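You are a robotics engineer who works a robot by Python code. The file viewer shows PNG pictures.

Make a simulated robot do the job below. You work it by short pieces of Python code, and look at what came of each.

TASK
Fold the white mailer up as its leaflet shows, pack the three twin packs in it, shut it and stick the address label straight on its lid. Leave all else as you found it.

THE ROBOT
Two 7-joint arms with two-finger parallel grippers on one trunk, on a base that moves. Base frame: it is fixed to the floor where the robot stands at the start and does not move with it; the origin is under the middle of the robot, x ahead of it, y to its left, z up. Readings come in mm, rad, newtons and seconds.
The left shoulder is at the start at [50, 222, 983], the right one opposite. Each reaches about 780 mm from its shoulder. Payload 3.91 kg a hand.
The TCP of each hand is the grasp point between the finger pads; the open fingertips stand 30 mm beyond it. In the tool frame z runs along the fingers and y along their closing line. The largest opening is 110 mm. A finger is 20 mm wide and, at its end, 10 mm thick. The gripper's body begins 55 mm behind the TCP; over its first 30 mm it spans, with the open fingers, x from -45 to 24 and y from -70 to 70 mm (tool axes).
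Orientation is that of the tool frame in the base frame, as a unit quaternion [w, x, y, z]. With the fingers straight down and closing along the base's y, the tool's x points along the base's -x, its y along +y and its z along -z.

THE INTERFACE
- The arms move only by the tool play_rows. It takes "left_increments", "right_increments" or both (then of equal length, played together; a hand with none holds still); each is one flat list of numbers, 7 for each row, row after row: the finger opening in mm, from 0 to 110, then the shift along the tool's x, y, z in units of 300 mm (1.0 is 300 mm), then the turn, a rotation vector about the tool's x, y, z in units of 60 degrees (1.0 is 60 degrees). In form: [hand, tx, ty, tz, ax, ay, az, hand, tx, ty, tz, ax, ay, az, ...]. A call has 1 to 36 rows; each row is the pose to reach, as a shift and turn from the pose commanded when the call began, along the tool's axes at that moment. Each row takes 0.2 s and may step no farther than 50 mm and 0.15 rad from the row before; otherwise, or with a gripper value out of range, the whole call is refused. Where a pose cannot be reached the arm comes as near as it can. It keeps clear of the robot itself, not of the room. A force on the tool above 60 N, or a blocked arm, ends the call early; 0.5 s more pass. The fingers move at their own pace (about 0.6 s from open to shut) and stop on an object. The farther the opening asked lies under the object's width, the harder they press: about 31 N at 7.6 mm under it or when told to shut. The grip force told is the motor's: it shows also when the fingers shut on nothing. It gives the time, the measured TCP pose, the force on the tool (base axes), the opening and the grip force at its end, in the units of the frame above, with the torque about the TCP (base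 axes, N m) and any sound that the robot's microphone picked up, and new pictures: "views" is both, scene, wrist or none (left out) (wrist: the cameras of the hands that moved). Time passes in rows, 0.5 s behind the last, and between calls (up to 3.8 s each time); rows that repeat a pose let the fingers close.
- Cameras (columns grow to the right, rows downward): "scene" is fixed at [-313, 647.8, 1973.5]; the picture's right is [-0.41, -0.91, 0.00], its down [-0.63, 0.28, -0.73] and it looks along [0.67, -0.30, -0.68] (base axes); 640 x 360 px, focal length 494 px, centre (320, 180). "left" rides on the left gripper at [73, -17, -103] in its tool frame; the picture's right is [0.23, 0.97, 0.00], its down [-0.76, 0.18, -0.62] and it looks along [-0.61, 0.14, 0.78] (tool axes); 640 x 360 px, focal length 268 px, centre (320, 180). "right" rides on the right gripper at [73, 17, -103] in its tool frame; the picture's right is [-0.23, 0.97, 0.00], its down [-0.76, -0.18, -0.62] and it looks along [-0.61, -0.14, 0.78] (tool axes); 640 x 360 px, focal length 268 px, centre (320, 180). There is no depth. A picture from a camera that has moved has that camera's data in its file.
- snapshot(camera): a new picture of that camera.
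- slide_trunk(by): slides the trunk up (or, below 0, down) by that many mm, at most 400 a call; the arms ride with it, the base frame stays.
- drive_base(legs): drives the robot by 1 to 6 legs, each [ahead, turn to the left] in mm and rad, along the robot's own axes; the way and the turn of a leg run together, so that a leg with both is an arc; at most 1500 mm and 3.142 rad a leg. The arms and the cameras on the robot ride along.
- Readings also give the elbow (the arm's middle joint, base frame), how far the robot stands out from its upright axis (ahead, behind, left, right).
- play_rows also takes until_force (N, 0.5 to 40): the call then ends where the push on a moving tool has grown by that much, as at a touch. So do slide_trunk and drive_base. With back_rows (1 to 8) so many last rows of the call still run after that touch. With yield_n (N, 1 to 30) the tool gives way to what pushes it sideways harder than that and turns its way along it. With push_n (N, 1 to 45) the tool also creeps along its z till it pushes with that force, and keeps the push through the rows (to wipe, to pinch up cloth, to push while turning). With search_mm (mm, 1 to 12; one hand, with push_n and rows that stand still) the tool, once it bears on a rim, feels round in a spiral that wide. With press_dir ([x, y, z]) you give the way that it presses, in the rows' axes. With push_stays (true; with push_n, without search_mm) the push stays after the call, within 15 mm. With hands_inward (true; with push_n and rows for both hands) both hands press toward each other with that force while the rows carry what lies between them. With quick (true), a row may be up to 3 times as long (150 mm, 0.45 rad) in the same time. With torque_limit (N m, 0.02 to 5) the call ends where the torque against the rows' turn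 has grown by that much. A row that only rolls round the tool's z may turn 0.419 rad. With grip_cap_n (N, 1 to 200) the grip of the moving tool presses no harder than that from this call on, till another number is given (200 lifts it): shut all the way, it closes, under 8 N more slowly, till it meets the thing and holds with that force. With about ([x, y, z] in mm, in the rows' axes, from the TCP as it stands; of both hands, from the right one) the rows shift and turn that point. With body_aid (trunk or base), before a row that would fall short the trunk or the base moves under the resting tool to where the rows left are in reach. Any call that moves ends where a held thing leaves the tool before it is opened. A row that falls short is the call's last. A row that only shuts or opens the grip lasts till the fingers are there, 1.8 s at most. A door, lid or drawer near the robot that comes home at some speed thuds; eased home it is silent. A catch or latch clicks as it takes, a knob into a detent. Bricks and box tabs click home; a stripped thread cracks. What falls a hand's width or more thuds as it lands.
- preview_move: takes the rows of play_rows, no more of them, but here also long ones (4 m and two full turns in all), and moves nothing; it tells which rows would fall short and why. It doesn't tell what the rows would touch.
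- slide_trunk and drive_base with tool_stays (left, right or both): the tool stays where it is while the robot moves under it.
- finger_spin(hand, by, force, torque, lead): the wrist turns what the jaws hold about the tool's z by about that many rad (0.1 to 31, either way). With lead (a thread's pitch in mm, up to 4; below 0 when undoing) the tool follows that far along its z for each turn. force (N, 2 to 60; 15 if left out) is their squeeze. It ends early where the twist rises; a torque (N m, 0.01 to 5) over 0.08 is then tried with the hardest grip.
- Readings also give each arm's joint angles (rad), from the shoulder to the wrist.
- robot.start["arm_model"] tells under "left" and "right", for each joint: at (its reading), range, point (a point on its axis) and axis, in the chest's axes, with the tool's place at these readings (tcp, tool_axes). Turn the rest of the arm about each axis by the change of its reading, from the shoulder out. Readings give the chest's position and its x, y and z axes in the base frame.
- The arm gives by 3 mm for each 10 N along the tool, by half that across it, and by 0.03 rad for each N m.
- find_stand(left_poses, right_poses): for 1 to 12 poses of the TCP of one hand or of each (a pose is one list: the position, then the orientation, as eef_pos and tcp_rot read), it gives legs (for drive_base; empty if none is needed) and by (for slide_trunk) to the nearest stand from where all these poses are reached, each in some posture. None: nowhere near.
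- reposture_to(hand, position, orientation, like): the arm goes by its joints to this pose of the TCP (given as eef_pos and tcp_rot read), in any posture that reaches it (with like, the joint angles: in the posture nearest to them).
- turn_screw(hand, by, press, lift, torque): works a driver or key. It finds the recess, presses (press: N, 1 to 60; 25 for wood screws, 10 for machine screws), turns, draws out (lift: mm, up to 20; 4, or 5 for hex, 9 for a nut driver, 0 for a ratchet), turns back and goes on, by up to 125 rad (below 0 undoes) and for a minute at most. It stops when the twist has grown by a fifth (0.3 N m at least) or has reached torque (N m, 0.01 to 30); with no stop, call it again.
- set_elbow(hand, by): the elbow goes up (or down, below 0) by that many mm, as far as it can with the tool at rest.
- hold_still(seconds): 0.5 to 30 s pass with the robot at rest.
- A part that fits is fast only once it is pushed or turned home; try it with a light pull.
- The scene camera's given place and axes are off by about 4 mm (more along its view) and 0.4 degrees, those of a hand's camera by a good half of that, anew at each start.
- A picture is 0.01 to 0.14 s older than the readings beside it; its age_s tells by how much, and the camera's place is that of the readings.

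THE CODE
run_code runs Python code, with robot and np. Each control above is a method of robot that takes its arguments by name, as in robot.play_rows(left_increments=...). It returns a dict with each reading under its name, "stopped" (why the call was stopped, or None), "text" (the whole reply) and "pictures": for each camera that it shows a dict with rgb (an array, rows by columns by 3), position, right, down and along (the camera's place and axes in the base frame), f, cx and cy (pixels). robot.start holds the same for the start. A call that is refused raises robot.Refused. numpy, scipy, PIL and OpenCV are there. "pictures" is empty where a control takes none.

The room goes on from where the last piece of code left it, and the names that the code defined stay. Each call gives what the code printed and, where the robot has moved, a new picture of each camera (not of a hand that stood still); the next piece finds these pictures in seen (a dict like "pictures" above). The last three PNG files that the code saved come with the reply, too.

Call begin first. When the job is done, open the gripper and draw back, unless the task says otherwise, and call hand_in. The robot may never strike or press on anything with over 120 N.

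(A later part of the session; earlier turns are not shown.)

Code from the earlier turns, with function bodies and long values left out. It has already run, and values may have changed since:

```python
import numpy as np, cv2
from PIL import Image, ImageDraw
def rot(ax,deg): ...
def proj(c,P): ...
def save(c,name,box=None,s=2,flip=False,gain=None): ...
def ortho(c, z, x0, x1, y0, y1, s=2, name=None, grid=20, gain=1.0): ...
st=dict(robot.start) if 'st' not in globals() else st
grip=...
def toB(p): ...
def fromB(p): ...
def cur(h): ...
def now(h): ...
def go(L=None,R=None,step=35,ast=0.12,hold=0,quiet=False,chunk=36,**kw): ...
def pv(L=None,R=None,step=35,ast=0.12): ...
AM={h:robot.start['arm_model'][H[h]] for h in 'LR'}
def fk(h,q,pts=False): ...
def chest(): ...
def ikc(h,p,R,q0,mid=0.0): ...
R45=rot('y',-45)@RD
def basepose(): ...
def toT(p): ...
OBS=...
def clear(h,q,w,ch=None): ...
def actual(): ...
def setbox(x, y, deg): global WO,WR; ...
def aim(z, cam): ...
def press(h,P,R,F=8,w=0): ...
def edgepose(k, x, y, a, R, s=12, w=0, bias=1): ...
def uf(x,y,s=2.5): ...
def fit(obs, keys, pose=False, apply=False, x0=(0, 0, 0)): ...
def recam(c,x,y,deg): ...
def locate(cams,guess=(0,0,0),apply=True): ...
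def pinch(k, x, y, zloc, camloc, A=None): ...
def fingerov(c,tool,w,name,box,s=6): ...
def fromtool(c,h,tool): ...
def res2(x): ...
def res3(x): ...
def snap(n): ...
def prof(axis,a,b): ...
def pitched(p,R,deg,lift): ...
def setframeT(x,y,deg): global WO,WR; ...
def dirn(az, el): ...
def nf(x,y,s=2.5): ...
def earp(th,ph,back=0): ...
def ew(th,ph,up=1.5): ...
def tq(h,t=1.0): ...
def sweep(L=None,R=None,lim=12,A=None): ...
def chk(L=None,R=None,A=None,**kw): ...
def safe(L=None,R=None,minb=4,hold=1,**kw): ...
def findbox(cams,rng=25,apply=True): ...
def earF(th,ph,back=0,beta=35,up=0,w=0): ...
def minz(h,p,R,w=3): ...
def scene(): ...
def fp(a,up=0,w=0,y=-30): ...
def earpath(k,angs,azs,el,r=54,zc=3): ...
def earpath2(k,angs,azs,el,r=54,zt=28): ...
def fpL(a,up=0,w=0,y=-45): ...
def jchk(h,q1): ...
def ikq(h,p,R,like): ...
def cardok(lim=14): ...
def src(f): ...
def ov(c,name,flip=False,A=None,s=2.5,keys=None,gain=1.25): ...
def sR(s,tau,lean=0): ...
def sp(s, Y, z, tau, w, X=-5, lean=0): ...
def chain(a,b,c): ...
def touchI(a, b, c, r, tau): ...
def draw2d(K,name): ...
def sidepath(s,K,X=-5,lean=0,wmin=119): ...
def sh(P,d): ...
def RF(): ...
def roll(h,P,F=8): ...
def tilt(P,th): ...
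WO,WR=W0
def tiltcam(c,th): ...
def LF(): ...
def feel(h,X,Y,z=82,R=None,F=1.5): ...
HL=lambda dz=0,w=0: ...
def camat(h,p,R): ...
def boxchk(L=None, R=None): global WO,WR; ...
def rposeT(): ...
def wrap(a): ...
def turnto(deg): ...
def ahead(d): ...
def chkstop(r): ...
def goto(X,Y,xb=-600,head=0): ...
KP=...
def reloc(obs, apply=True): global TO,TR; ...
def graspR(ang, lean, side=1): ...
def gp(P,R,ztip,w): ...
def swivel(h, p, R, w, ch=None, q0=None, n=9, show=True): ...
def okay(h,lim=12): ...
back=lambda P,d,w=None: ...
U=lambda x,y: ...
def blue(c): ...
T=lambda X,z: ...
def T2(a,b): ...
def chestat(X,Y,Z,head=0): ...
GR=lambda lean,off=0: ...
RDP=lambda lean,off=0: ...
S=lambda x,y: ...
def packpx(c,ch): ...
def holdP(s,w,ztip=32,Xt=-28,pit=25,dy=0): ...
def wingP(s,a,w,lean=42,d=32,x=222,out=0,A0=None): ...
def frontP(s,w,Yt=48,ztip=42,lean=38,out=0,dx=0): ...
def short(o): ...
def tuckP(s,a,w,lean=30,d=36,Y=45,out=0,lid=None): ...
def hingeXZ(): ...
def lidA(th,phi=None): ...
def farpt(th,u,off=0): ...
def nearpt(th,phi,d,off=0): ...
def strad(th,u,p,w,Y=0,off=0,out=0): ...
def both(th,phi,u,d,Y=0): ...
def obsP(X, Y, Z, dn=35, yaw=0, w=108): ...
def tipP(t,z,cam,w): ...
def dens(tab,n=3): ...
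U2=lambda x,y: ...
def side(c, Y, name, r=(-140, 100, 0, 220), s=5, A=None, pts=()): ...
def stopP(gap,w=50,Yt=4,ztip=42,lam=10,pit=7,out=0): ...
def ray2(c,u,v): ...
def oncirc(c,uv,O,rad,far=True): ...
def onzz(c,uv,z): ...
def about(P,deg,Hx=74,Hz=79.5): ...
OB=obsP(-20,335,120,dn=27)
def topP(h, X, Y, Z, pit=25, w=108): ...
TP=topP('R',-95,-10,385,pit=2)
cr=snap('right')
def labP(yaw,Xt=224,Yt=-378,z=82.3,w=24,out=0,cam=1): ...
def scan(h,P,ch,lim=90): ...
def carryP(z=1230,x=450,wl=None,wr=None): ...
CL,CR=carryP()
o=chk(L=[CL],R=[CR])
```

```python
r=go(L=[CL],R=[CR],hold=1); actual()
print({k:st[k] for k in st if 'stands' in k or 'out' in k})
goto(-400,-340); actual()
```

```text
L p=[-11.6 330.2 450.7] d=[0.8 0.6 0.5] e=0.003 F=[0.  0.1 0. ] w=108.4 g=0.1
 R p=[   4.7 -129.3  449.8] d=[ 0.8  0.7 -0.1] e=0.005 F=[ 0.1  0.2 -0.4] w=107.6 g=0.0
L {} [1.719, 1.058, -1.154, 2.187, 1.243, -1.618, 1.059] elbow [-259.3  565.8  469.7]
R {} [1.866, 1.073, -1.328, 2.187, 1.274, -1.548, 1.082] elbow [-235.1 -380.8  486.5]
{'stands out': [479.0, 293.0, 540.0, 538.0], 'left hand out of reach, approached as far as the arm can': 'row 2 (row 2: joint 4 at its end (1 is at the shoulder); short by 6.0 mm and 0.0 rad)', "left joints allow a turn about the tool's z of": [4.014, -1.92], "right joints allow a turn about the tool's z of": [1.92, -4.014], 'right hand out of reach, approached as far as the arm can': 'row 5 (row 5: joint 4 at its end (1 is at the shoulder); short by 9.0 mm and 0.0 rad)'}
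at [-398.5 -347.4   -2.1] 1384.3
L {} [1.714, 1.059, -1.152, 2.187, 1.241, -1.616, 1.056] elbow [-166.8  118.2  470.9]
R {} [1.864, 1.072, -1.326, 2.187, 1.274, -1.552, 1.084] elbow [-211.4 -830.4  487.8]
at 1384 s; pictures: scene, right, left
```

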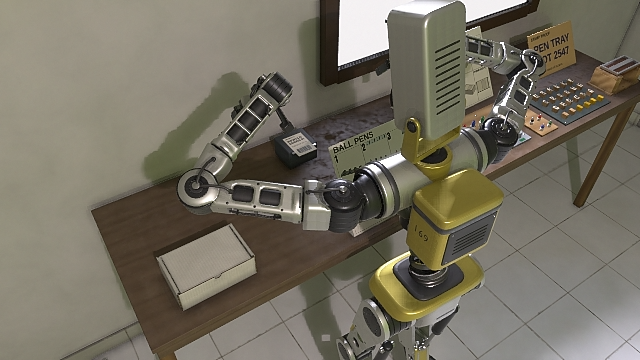

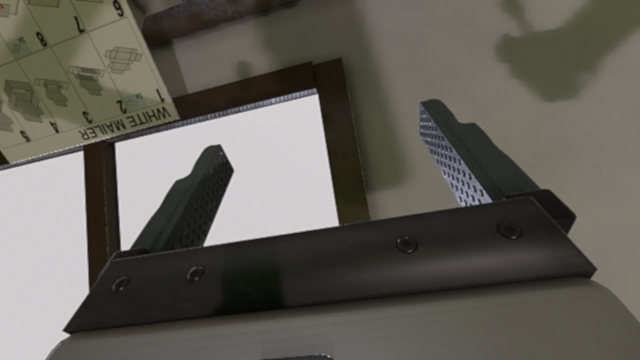

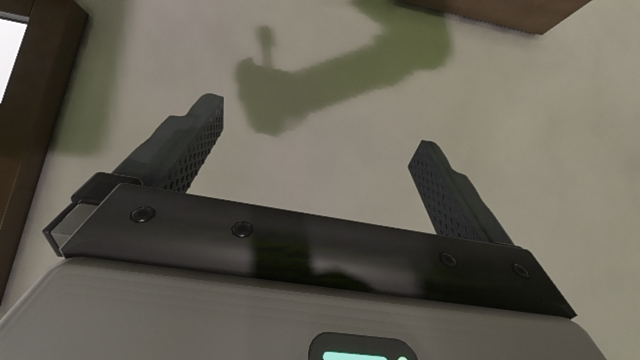

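```python
TP=topP('R',60,-410,440,pit=6); print(TP[0])
r=safe(R=[TP],hold=2); actual()
cr=snap('right'); ortho(cr,82.3,150,400,-500,-250,s=4,name='o.png',grid=20,gain=1.2)
```

```text
[ 143.4 -427.   345.2]
7 rows {'Rmg': (0.36, 6)}
  q R [1.76, 0.26, -1.53, 1.2, 1.63, -1.65, 0.91]
  box: {}
 R p=[ 141.8 -426.8  345.6] d=[-1.1  0.2  0.3] e=0.002 F=[ 0.1 -0.4 -0.5] w=107.6 g=0.1
L {} [1.71, 1.061, -1.154, 2.192, 1.237, -1.613, 1.059] elbow [-172.2  117.5  467.8]
R {} [1.7, 0.253, -1.447, 1.199, 1.545, -1.7, 0.908] elbow [ -66.2 -639.5  481. ]
at 1386 s; pictures: scene, right, o.png
```

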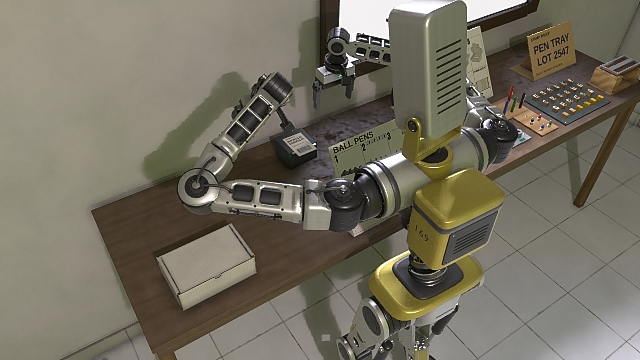

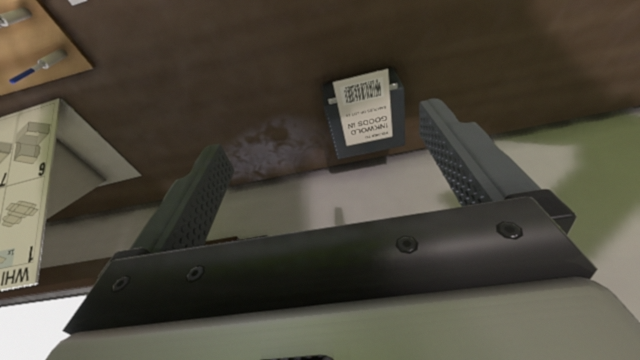

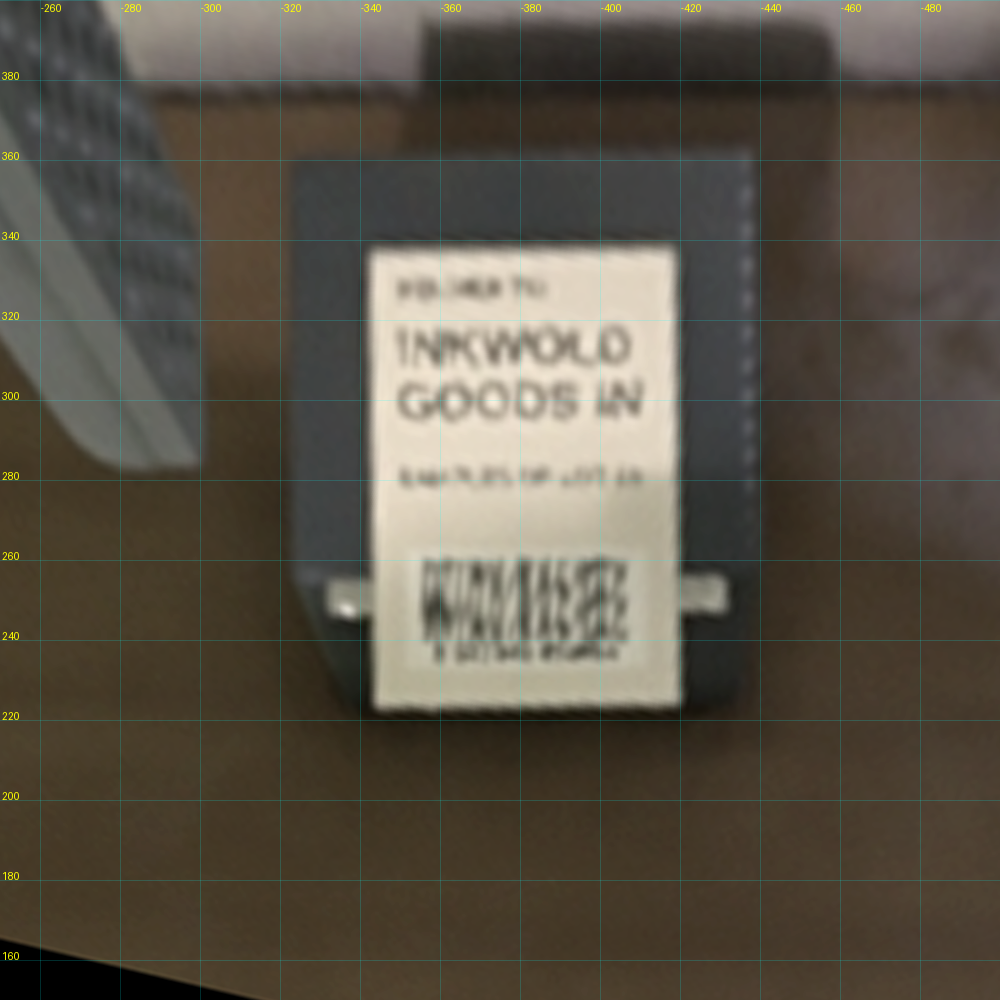

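```python
meas_={'lNL':(222.3,-343.5),'lNR':(223.3,-420),'lFL':(337.5,-342),'lFR':(338.7,-418.8)}
reloc([(cr,proj(cr,np.array([[x,y,82.3]]))[0],KP[k]) for k,(x,y) in meas_.items()])
lk=dict(Xt=222,Yt=-370)
G0=labP(33,out=70,w=30,**lk); G1=labP(33,w=30,**lk)
l1=tipP([150,-230,260],[0.75,-0.35,-0.5],[-0.2,0.8,-0.5],40)
path=[l1,sh(G0,[0,0,50]),G0,G1]
o=chk(L=path); print(short(o)); pv(L=path)
```

```text
shift [12.45, -4.66, 0.94] res [-0.4, 0.5, 0.6, 0.4, -0.5, -0.6, 0.2, -0.9]
robot [-416.4 -336.    -3. ]
22 rows {'Lmg': (0.27, 2), 'Lcard': (24.0, 18), 'LtableF': (48.0, 19), 'Ltable': (12.0, 19), 'Ldisp': (13.0, 21), 'Llabel': (11.0, 21)}
  q L [0.85, 0.24, -1.61, 0.91, -1.53, -0.64, 1.13]
  box: {}
{'Lik': (-0.0, 21), 'Lmg': (0.27, 2), 'Lcard': (24.0, 18), 'LtableF': (48.0, 19), 'Ltable': (12.0, 19), 'Ldisp': (13.0, 21), 'Llabel': (11.0, 21), 'box': {}}
22 rows: every row is in reach
at 1386 s; pictures: scene
```

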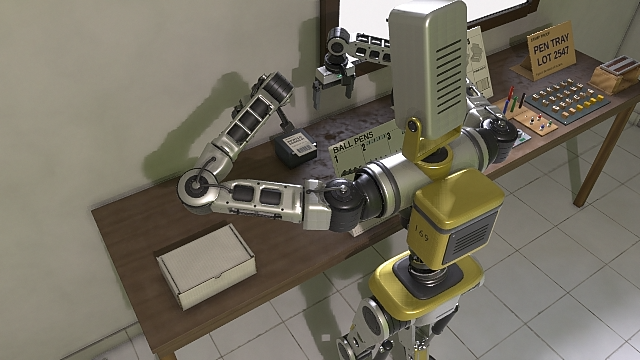

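```python
r=go(L=[l1],hold=1); okay('L',20)
r=go(L=[sh(G0,[0,0,30])],step=20,hold=2); okay('L',12)
cl=snap('left'); cr=snap('right'); save(cl,'l.png',s=2); save(scene(),'s.png',box=(140,80,380,240),s=5)
```

```text
L p=[ 124.  -220.1  276.8] d=[-1.9 -0.7  0.9] e=0.002 F=[-0.2 -0.6 -0.2] w=40.6 g=0.1
  clear {} el [-155.  103.  396.]
 L p=[ 138.2 -314.8  112.3] d=[0.1 0.5 0. ] e=0.002 F=[ 0.2 -0.3 -0.4] w=30.1 g=0.1
  clear {'card': 24, 'table': 42, 'label': 41} el [-154.    3.  251.]
at 1391 s; pictures: scene, left, l.png, s.png
```

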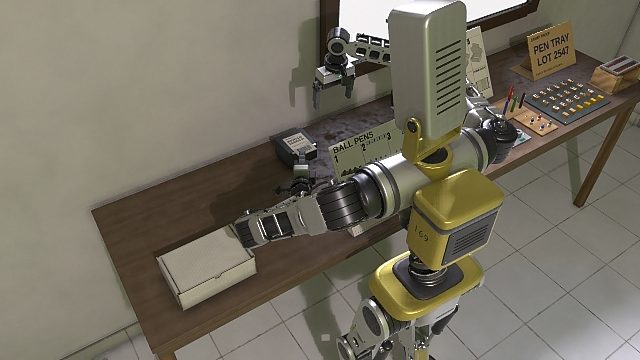

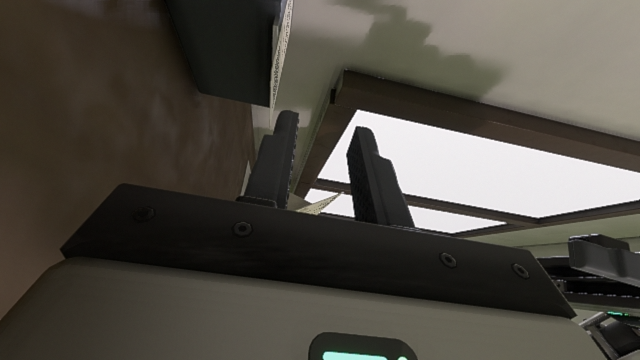

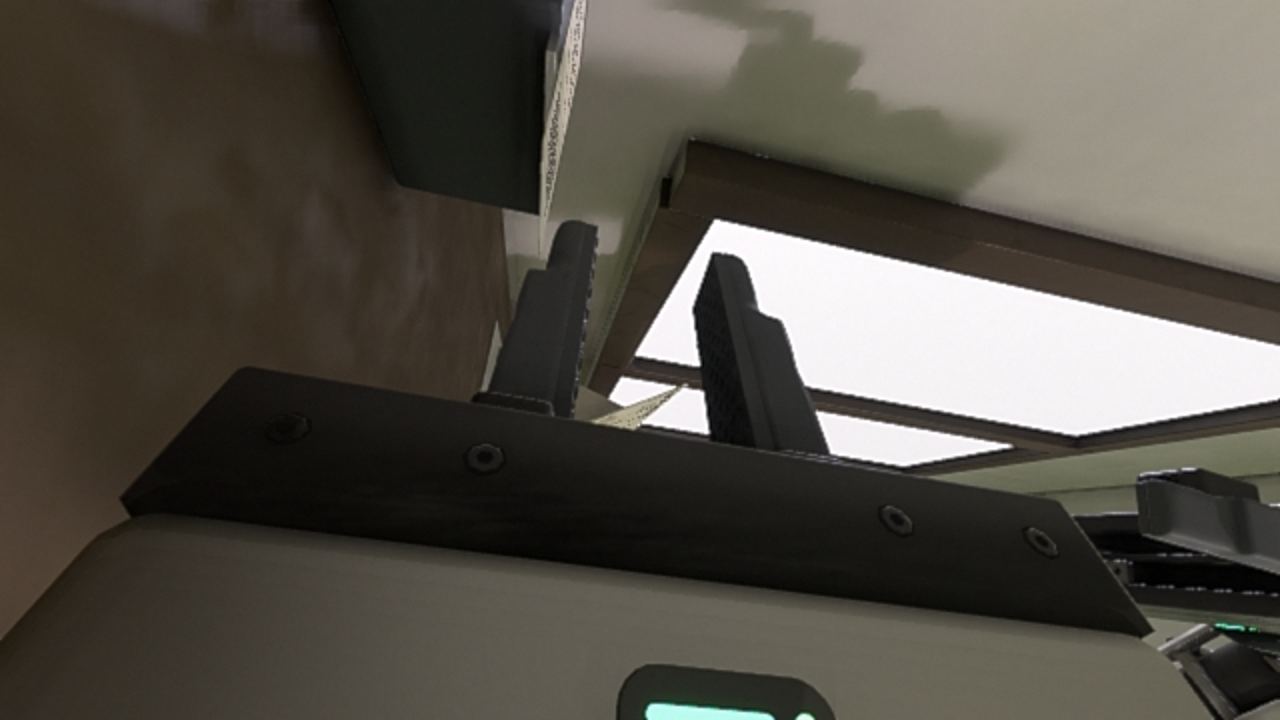

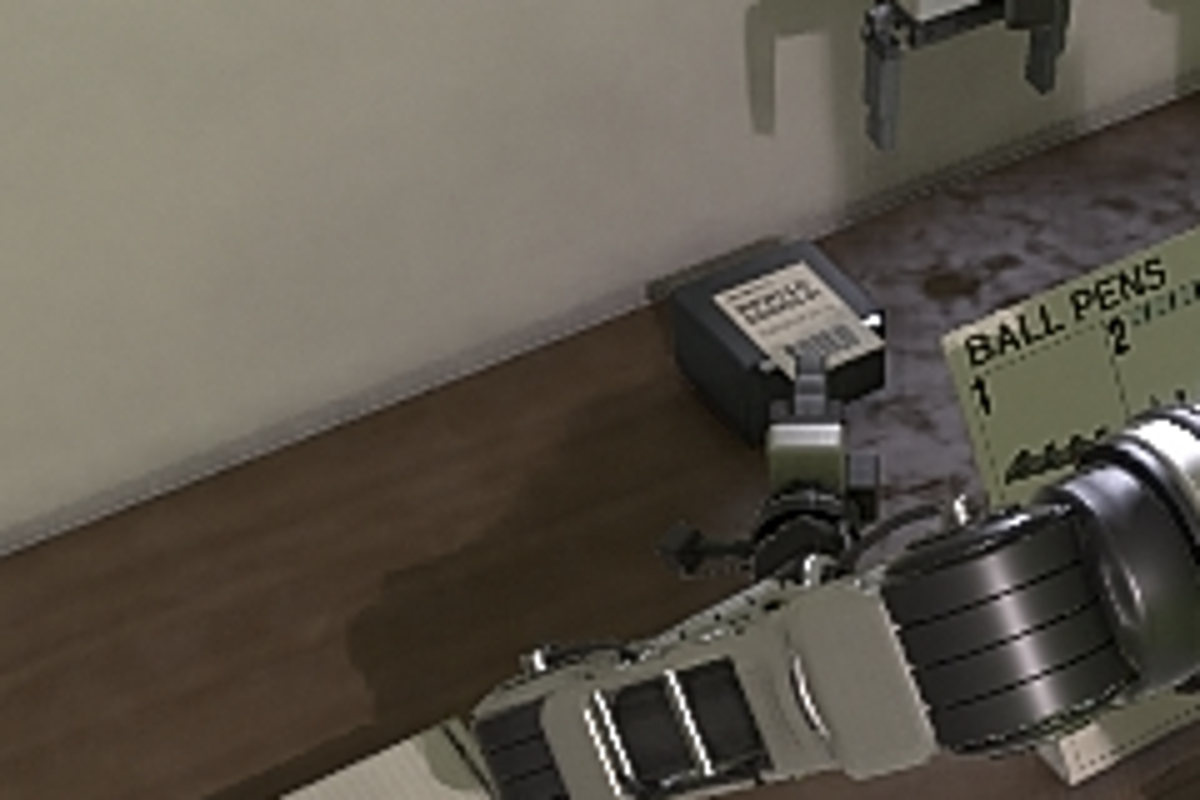

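```python
def pview(c,X,name,r=(-300,-460,40,130),s=8):
    ys=np.arange(r[0],r[1],-1/s); zs=np.arange(r[3],r[2],-1/s); Yg,Zg=np.meshgrid(ys,zs)
    P=np.stack([np.full_like(Yg,X),Yg,Zg],-1).reshape(-1,3); uv=proj(c,P).reshape(*Yg.shape,2).astype(np.float32)-0.5
    im=cv2.remap(np.clip(c['rgb']*1.4,0,255).astype(np.uint8),uv[...,0],uv[...,1],cv2.INTER_CUBIC)
    px=lambda y,z:(int(round((r[0]-y)*s)),int(round((r[3]-z)*s)))
    for y in range(-600,300,20):
        if r[1]<=y<=r[0]: cv2.line(im,px(y,r[2]),px(y,r[2]+3),(255,255,0),1); cv2.putText(im,str(y),(px(y,0)[0]-12,im.shape[0]-30),0,0.5,(255,255,0),1)
    for z in range(0,400,10):
        if r[2]<=z<=r[3]: cv2.line(im,px(r[0],z),px(r[1],z),(255,255,0) if z%20 else (0,255,255),1) if False else cv2.line(im,px(r[0],z),px(r[0]-3,z),(255,255,0),1); cv2.putText(im,str(z),(28,px(0,z)[1]+4),0,0.5,(255,255,0),1)
    for y in (-342.8,-418): cv2.circle(im,px(y,82.3),5,(255,0,0),1)
    Image.fromarray(im).save(name)
pview(cl,204.3,'z.png'); print(cl['position'])
ortho(cr,82.3,130,400,-500,-250,s=3.5,name='o.png',grid=20,gain=1.2)
```

```text
[  94.1 -199.1   94.6]
at 1391 s; pictures: z.png, o.png
```

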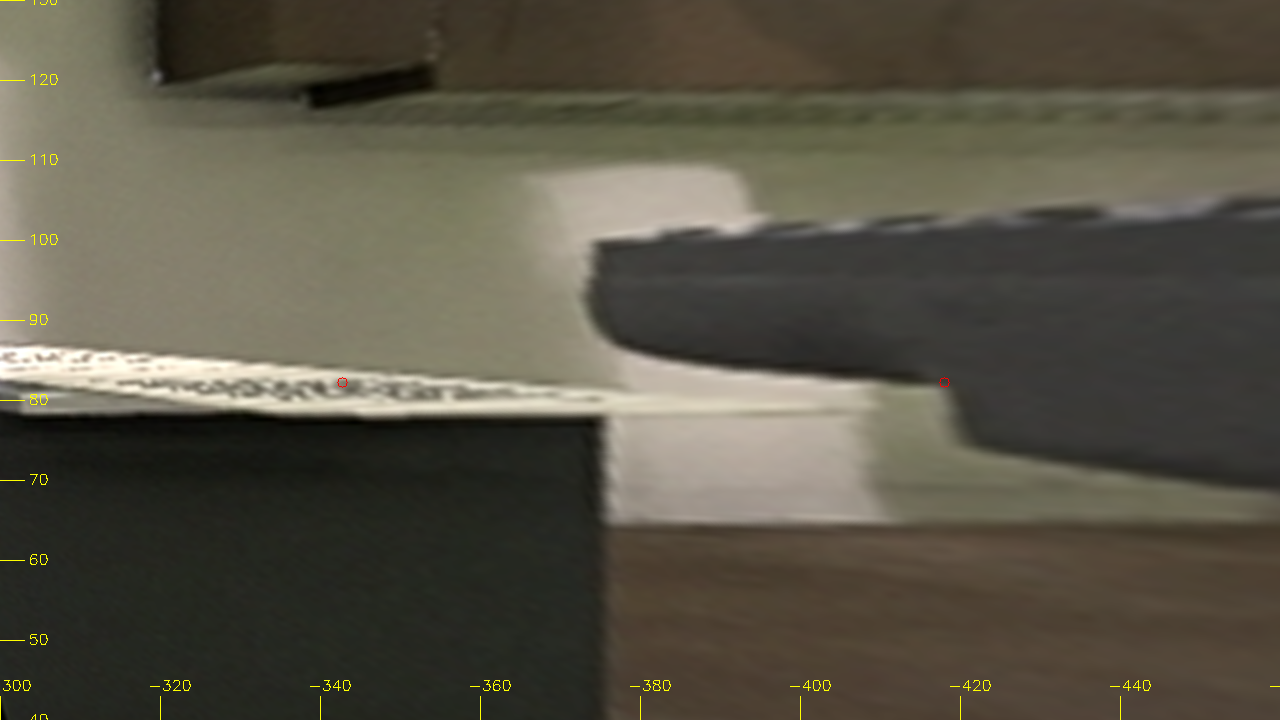

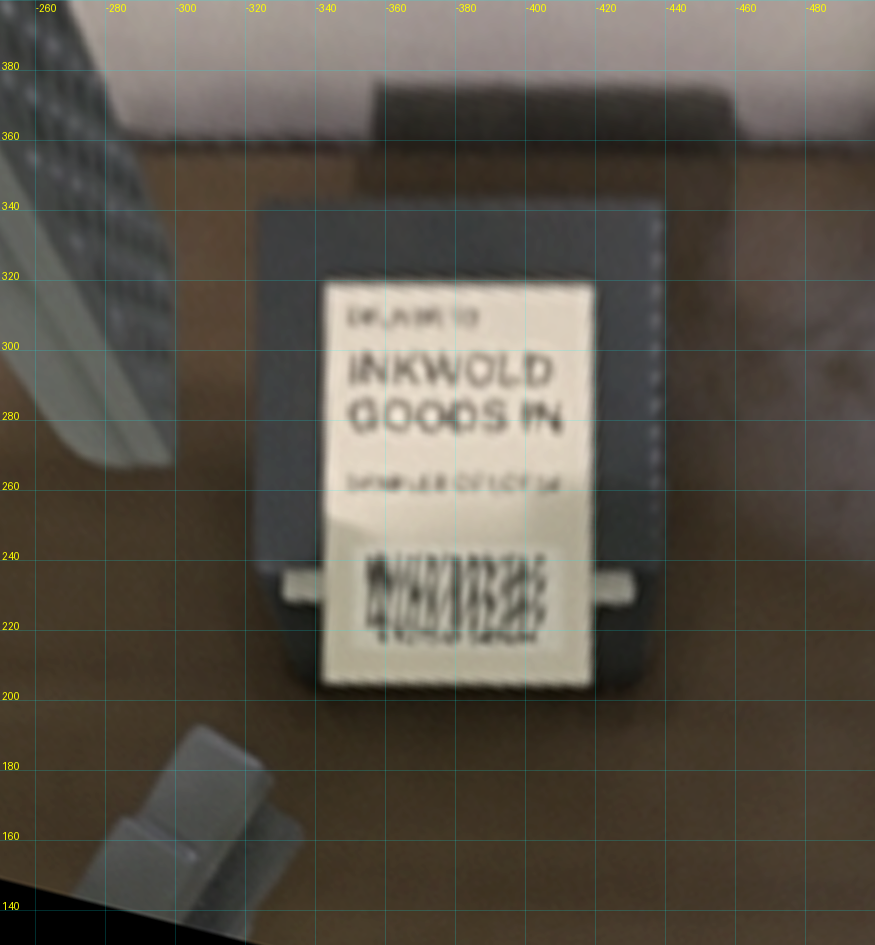

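```python
def tri2(obs):
    A_=np.zeros((3,3)); b_=np.zeros(3); L_=[]
    for c,P in obs:
        d=np.array(P,float)-c['position']; d/=np.linalg.norm(d); M=np.eye(3)-np.outer(d,d); A_+=M; b_+=M@c['position']; L_.append((M,c['position']))
    x=np.linalg.solve(A_,b_); return x.round(1),[round(float(np.linalg.norm(M@(x-o))),1) for M,o in L_]
print(tri2([(cl,(204.3,-334,78.0)),(cr,(204.5,-342,82.3))]))
print(tri2([(cl,(204.3,-410,79.0)),(cr,(204,-419.3,82.3))]))
lk=dict(Xt=222,Yt=-370,z=79.5)
G0=labP(33,out=45,w=30,**lk)
r=go(L=[sh(G0,[0,0,30]),G0],step=4,hold=2,until_force=3); okay('L',5)
cl=snap('left'); cr=snap('right'); pview(cl,206,'z.png'); print(cl['position'])
ortho(cr,79,130,400,-500,-250,s=3.5,name='o.png',grid=20,gain=1.2)
```

```text
(array([ 208.1, -340.3,   76.8]), [1.2, 1.2])
(array([ 207.5, -418.9,   77.9]), [1.4, 1.4])
 L p=[ 158.5 -327.8   82.8] d=[-0.4  0.9  2.3] e=0.003 F=[0.1 0.7 0.7] w=30.1 g=0.1
  clear {'card': 23, 'table': 11, 'disp': 50, 'label': 19} el [-147.  -29.  239.]
[ 114.5 -211.6   63.1]
at 1395 s; pictures: scene, left, z.png, o.png
```

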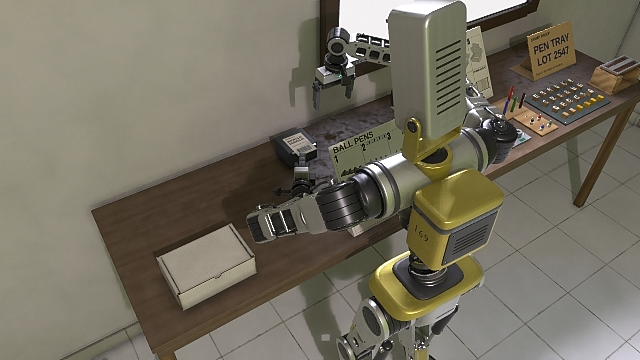

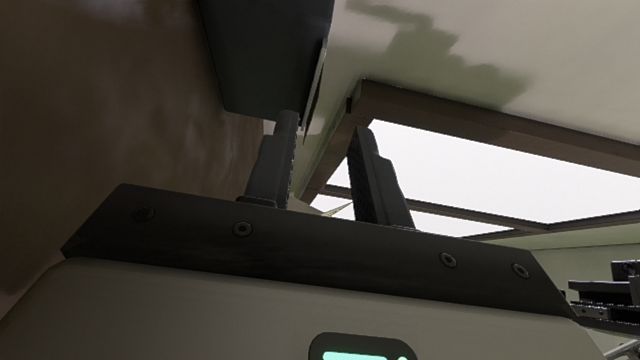

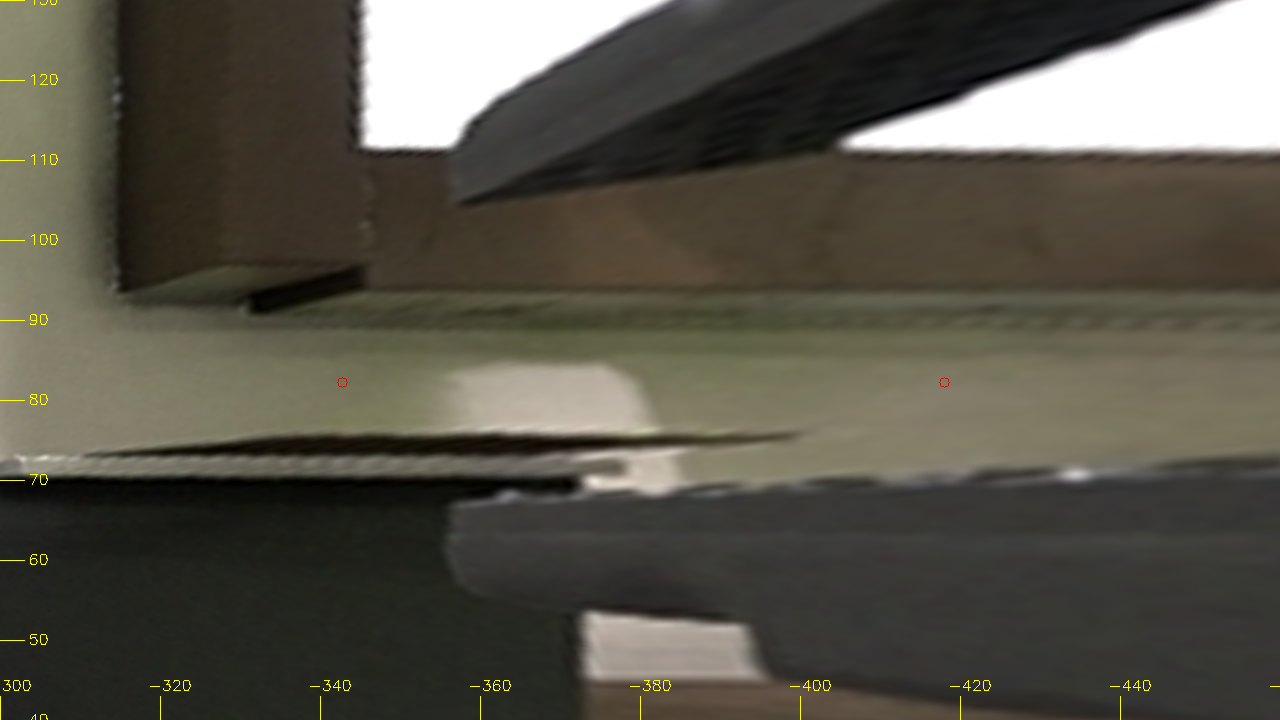

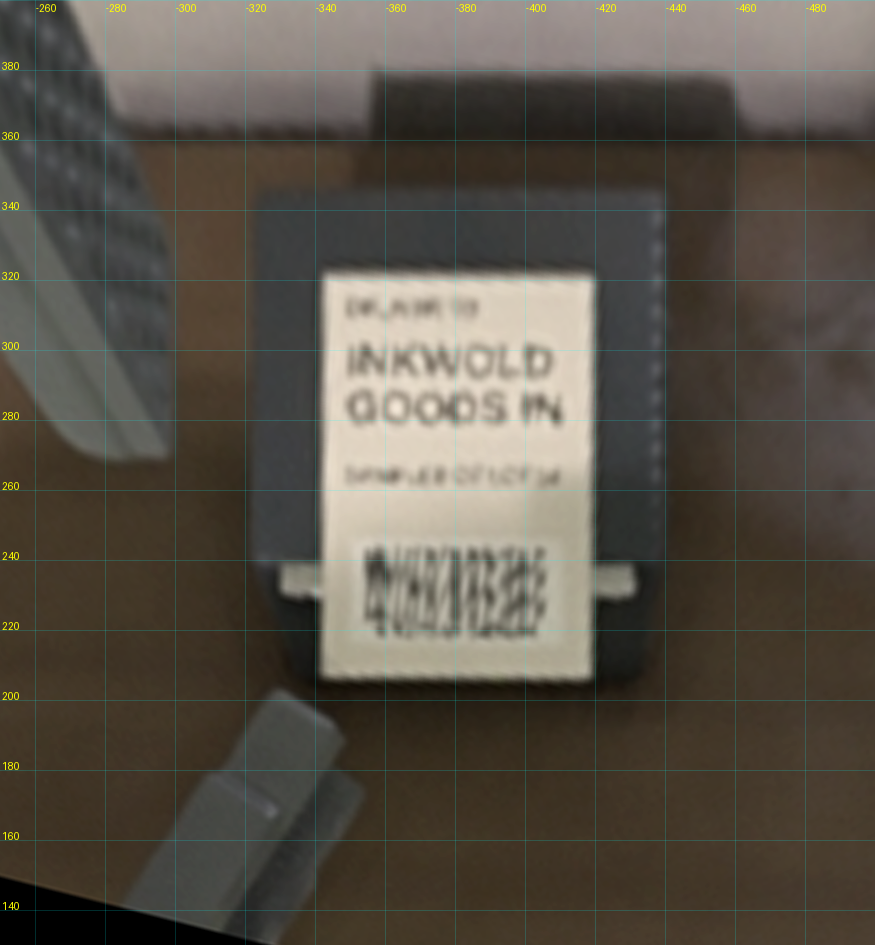

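```python
OBS['label']=([207,-419,75],[245,-342,78]); OBS['disp']=([240,-437,0],[370,-323,76])
lk=dict(Xt=221.5,Yt=-372,z=77)
r=go(L=[labP(33,out=40,w=30,**lk)],step=1.5,hold=2,until_force=2.5); assert not r['stopped']
r=go(L=[labP(33,out=0,w=30,**lk)],step=3,hold=3,until_force=2.5); okay('L',1)
cl=snap('left'); cr=snap('right'); pview(cl,208,'z.png'); print(cl['position'],now('L')[0])
ortho(cr,77,130,400,-500,-250,s=3.5,name='o.png',grid=20,gain=1.2); save(cl,'l.png',box=(220,40,440,220),s=5,gain=1.5)
```

```text
L p=[ 163.  -333.2   77.3] d=[0.2 0.5 0.2] e=0.002 F=[ 0.6 -0.7  0.5] w=30.1 g=0.0
 L p=[ 196.3 -358.1   76.5] d=[-0.  -1.7 -0.4] e=0.002 F=[-0.  -0.3  0.7] w=30.1 g=0.2
  clear {'card': 24, 'table': 7, 'disp': 13, 'label': 12} el [-129.  -83.  239.]
[ 151.1 -239.9   59.2] [ 196.3 -358.1   76.5]
at 1400 s; pictures: scene, left, z.png, o.png, l.png
```

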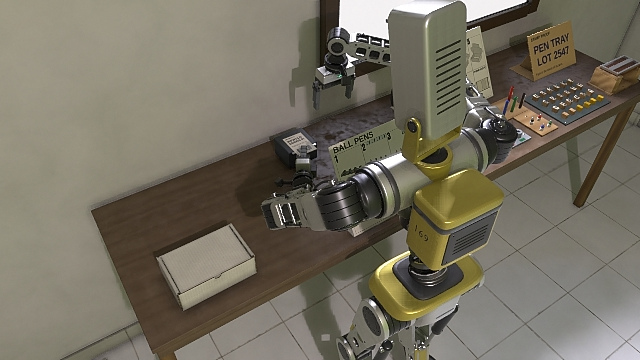

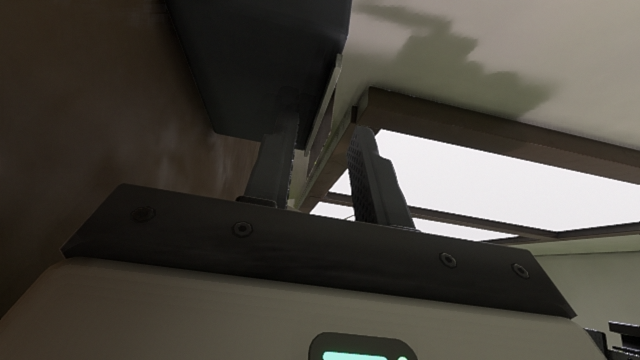

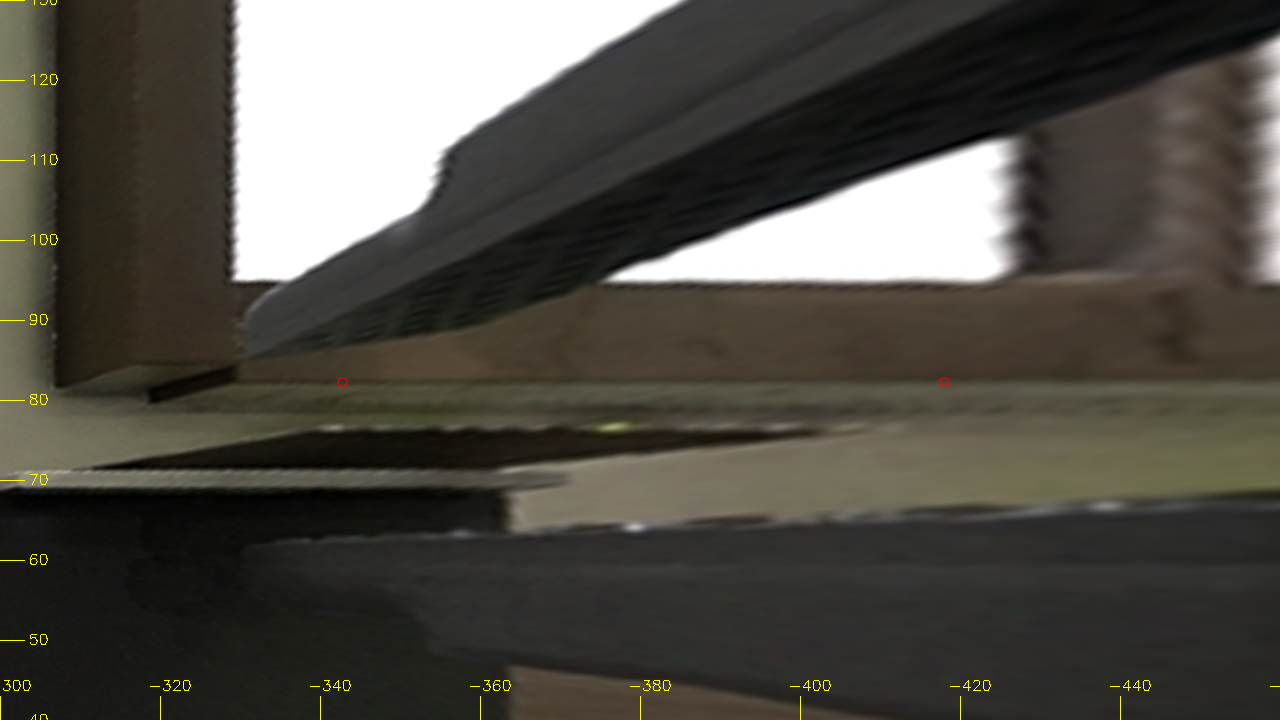

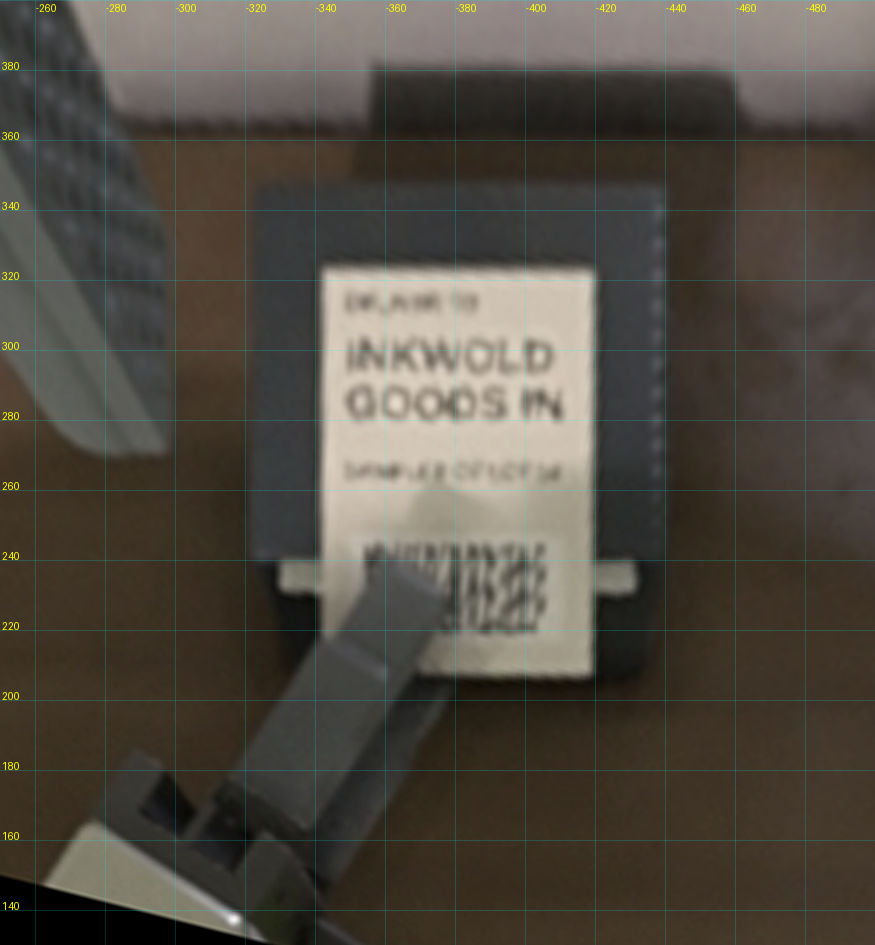

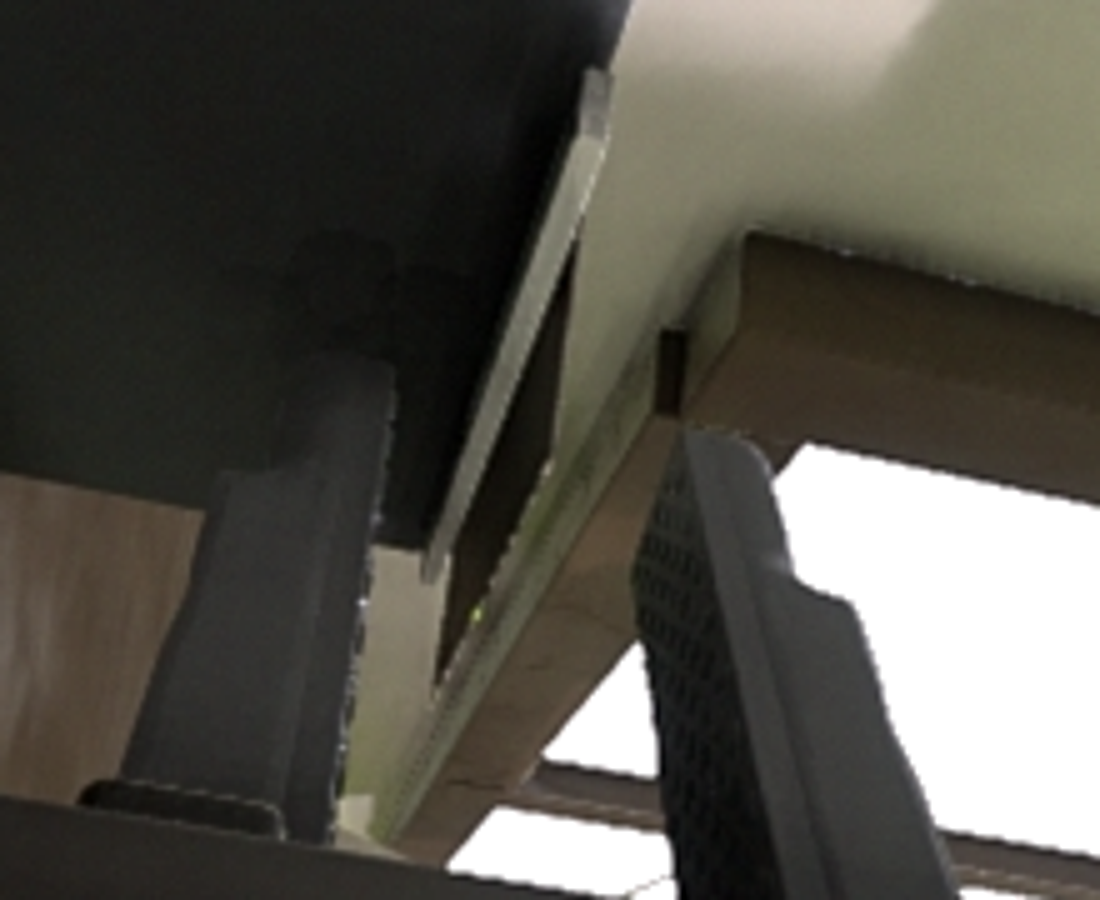

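```python
lk=dict(Xt=222,Yt=-372,z=75.7)
r=go(L=[labP(33,w=30,**lk)],step=0.5,hold=2,until_force=2.5); assert not r['stopped']
r=go(L=[labP(33,w=7,**lk)],hold=4); tq('L',0.5)
cl=snap('left'); save(cl,'l.png',box=(220,40,440,220),s=5,gain=1.5)
```

```text
L p=[ 197.  -354.8   76.4] d=[0.1 0.6 0.5] e=0.003 F=[-0.3 -0.4  0.2] w=30.1 g=0.0
 L p=[ 197.  -354.8   76.4] d=[0.1 0.6 0.5] e=0.003 F=[ 0.9 -0.7  0.5] w=6.0 g=0.1
t 1402.9 F [-0.1  1.2 -0.4] T [-0.023, -0.017, 0.02]
at 1403 s; pictures: scene, left, l.png
```

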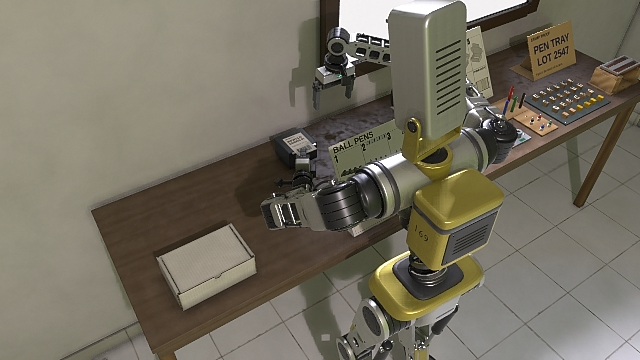

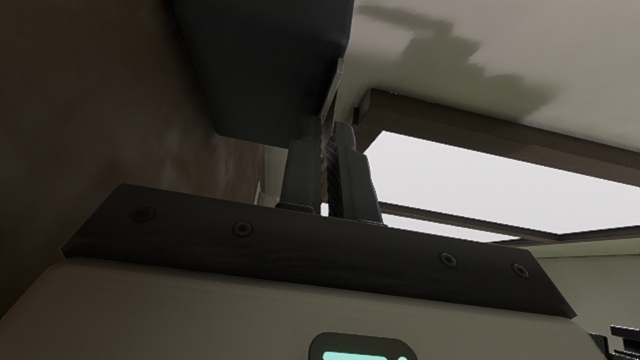

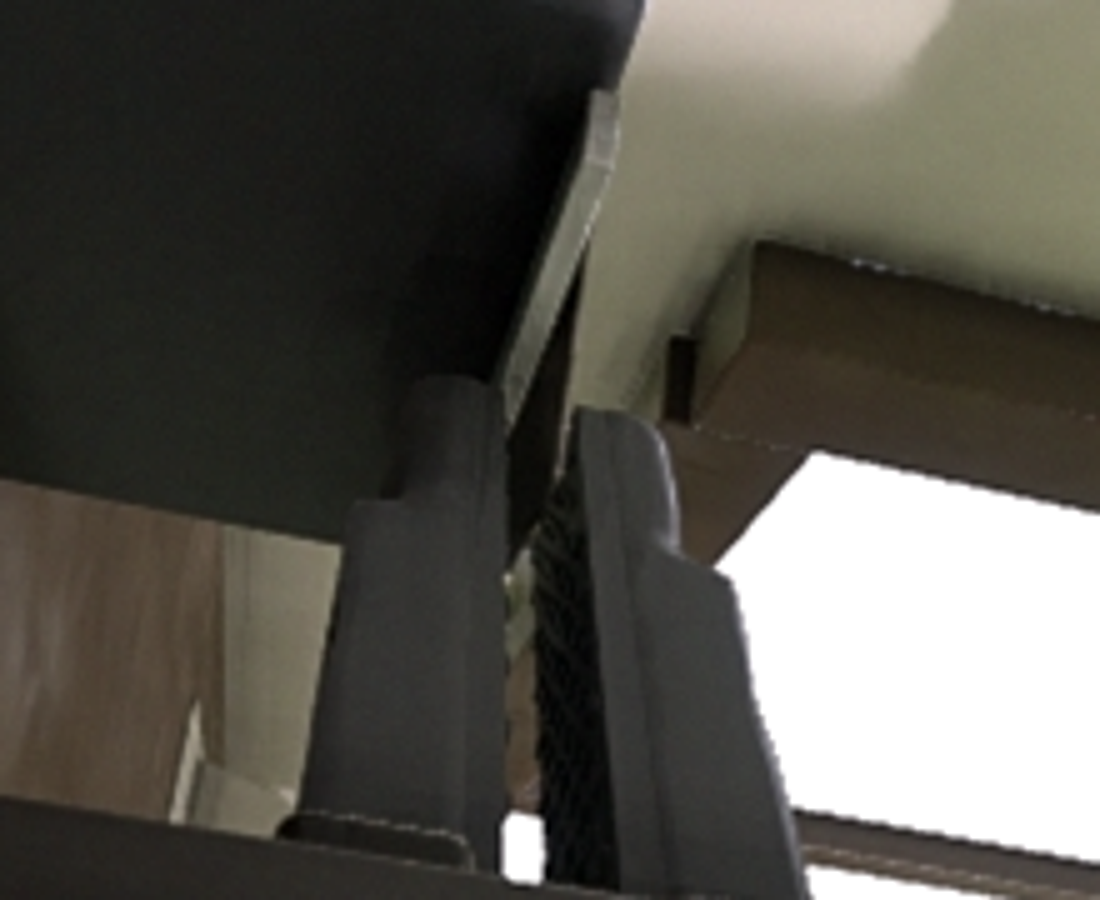

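```python
G1=labP(33,w=0,**lk)
r=go(L=[G1],hold=4); tq('L',1)
cA=snap('right'); pA=now('L')
r=go(L=[sh(G1,[-12,0,0.5])],step=1.5,hold=2,until_force=8); print(r.get('heard')); tq('L',0.5)
cl=snap('left'); cr=snap('right'); save(cl,'l.png',box=(220,0,440,220),s=4,gain=1.5)
ortho(cr,76,130,400,-500,-250,s=3.5,name='o.png',grid=20,gain=1.2)
```

```text
L p=[ 196.7 -355.1   76.1] d=[-0.1  0.4  0.3] e=0.004 F=[-0.  -0.2 -0.1] w=0.2 g=27.5
t 1405.0 F [-0.4  0.3 -0.6] T [-0.007, 0.021, 0.0]
 L p=[ 185.5 -356.3   76.5] d=[ 0.4 -0.5  0.2] e=0.004 F=[ 0.6  0.4 -0.1] w=0.2 g=27.7
None
t 1407.7 F [ 0.4  0.  -0.2] T [-0.002, 0.051, -0.01]
at 1408 s; pictures: scene, left, l.png, o.png
```

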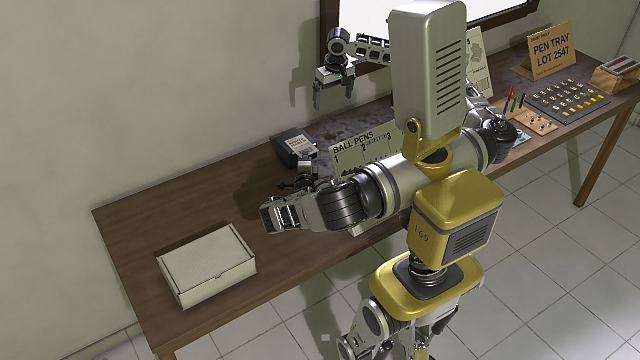

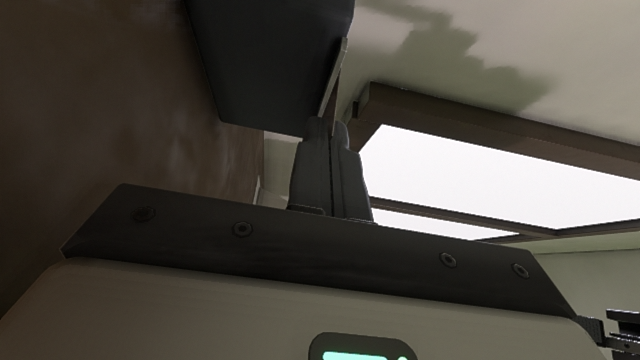

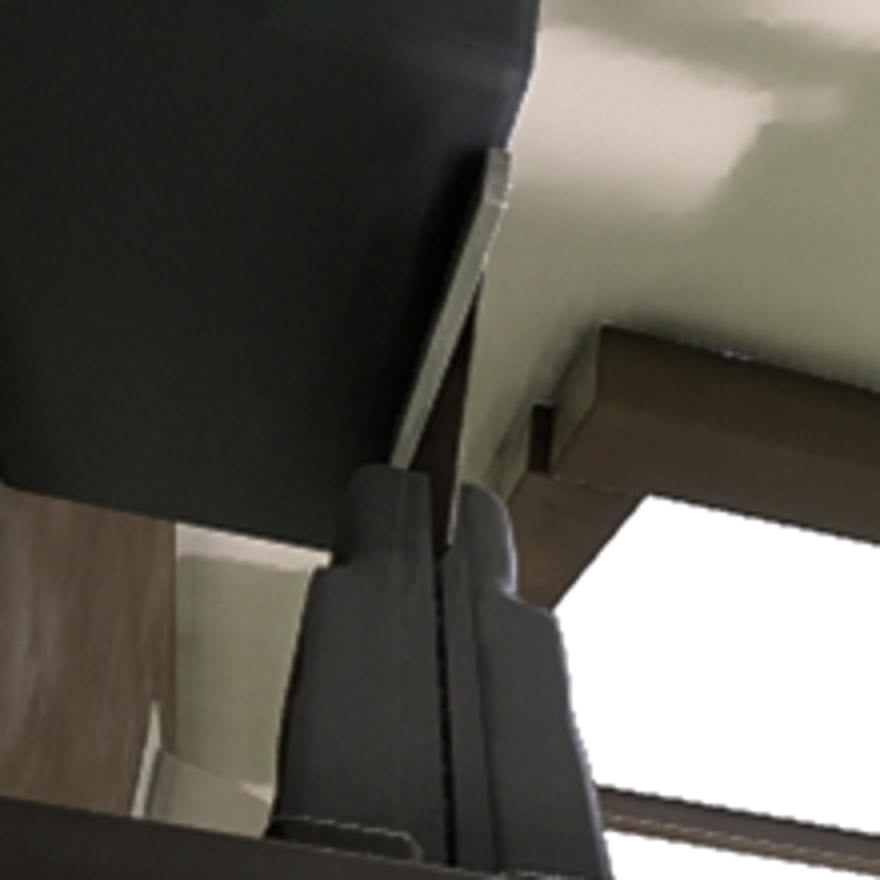

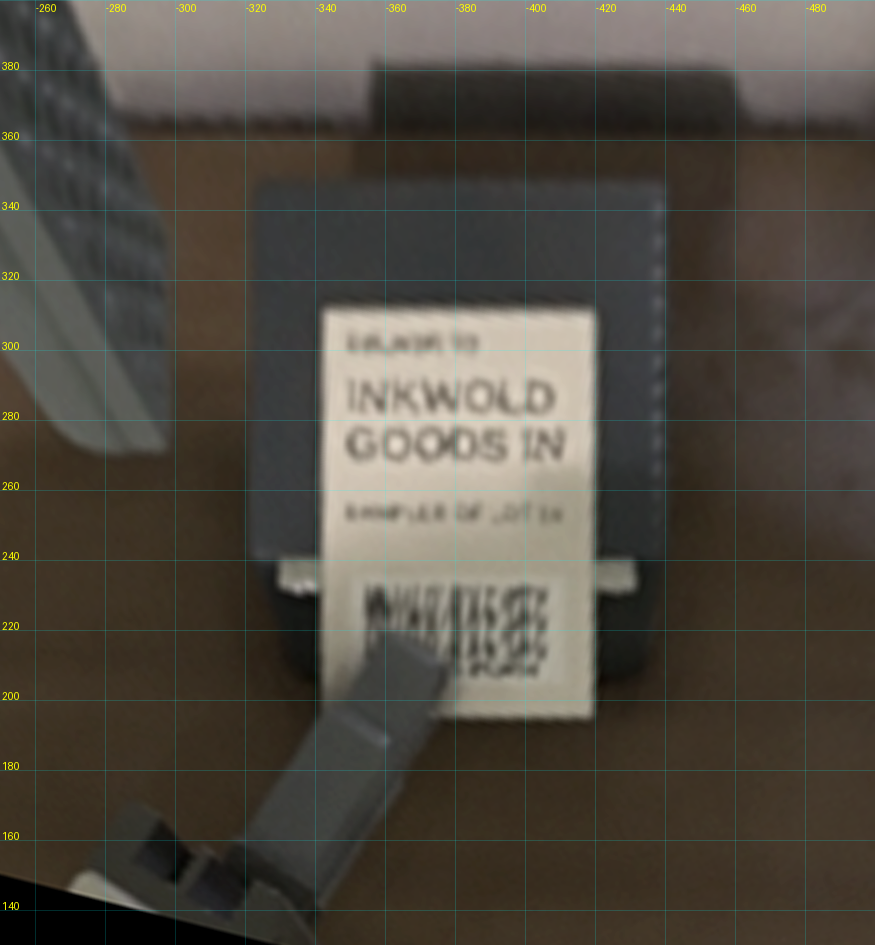

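```python
path=[sh(G1,[-40,0,3]),sh(G1,[-62,4,14])]
o=chk(L=path); print(short(o))
r=go(L=path,step=4,hold=2,until_force=5); print(r.get('heard')); tq('L',0.5); okay('L',1)
cl=snap('left'); cr=snap('right'); save(cl,'l.png',box=(220,0,440,220),s=4,gain=1.5)
ortho(cr,90,100,370,-500,-250,s=3.5,name='o.png',grid=20,gain=1.2)
```

```text
2 rows {'Lmg': (0.72, 0), 'Lcard': (-3.0, 1), 'Ltable': (9.0, 0), 'Ldisp': (53.0, 0), 'Llabel': (20.0, 0)}
  q L [0.74, 0.4, -1.54, 1.27, -1.37, -0.68, 0.8]
  box: {}
{'Lik': (-0.0, 1), 'Lmg': (0.72, 0), 'Lcard': (-3.0, 1), 'Ltable': (9.0, 0), 'Ldisp': (53.0, 0), 'Llabel': (20.0, 0), 'box': {}}
 L p=[ 134.5 -351.6   88.4] d=[-0.2  0.1 -0.9] e=0.004 F=[-1.1 -0.  -1. ] w=0.2 g=28.1
None
t 1411.8 F [ 0.1 -0.6  0.3] T [0.013, 0.018, -0.02]
  clear {'card': -2, 'table': 21, 'label': 41} el [-149.  -31.  232.]
Traceback (most recent call last):
  File "code250", line 4, in <module>
    r=go(L=path,step=4,hold=2,until_force=5); print(r.get('heard')); tq('L',0.5); okay('L',1)
                                                                                  ~~~~^^^^^^^
  File "code156", line 5, in okay
    if o and min(o.values())<lim: raise RuntimeError('near')
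                                  ^^^^^^^^^^^^^^^^^^^^^^^^^^
RuntimeError: near
at 1412 s; pictures: scene, left
```

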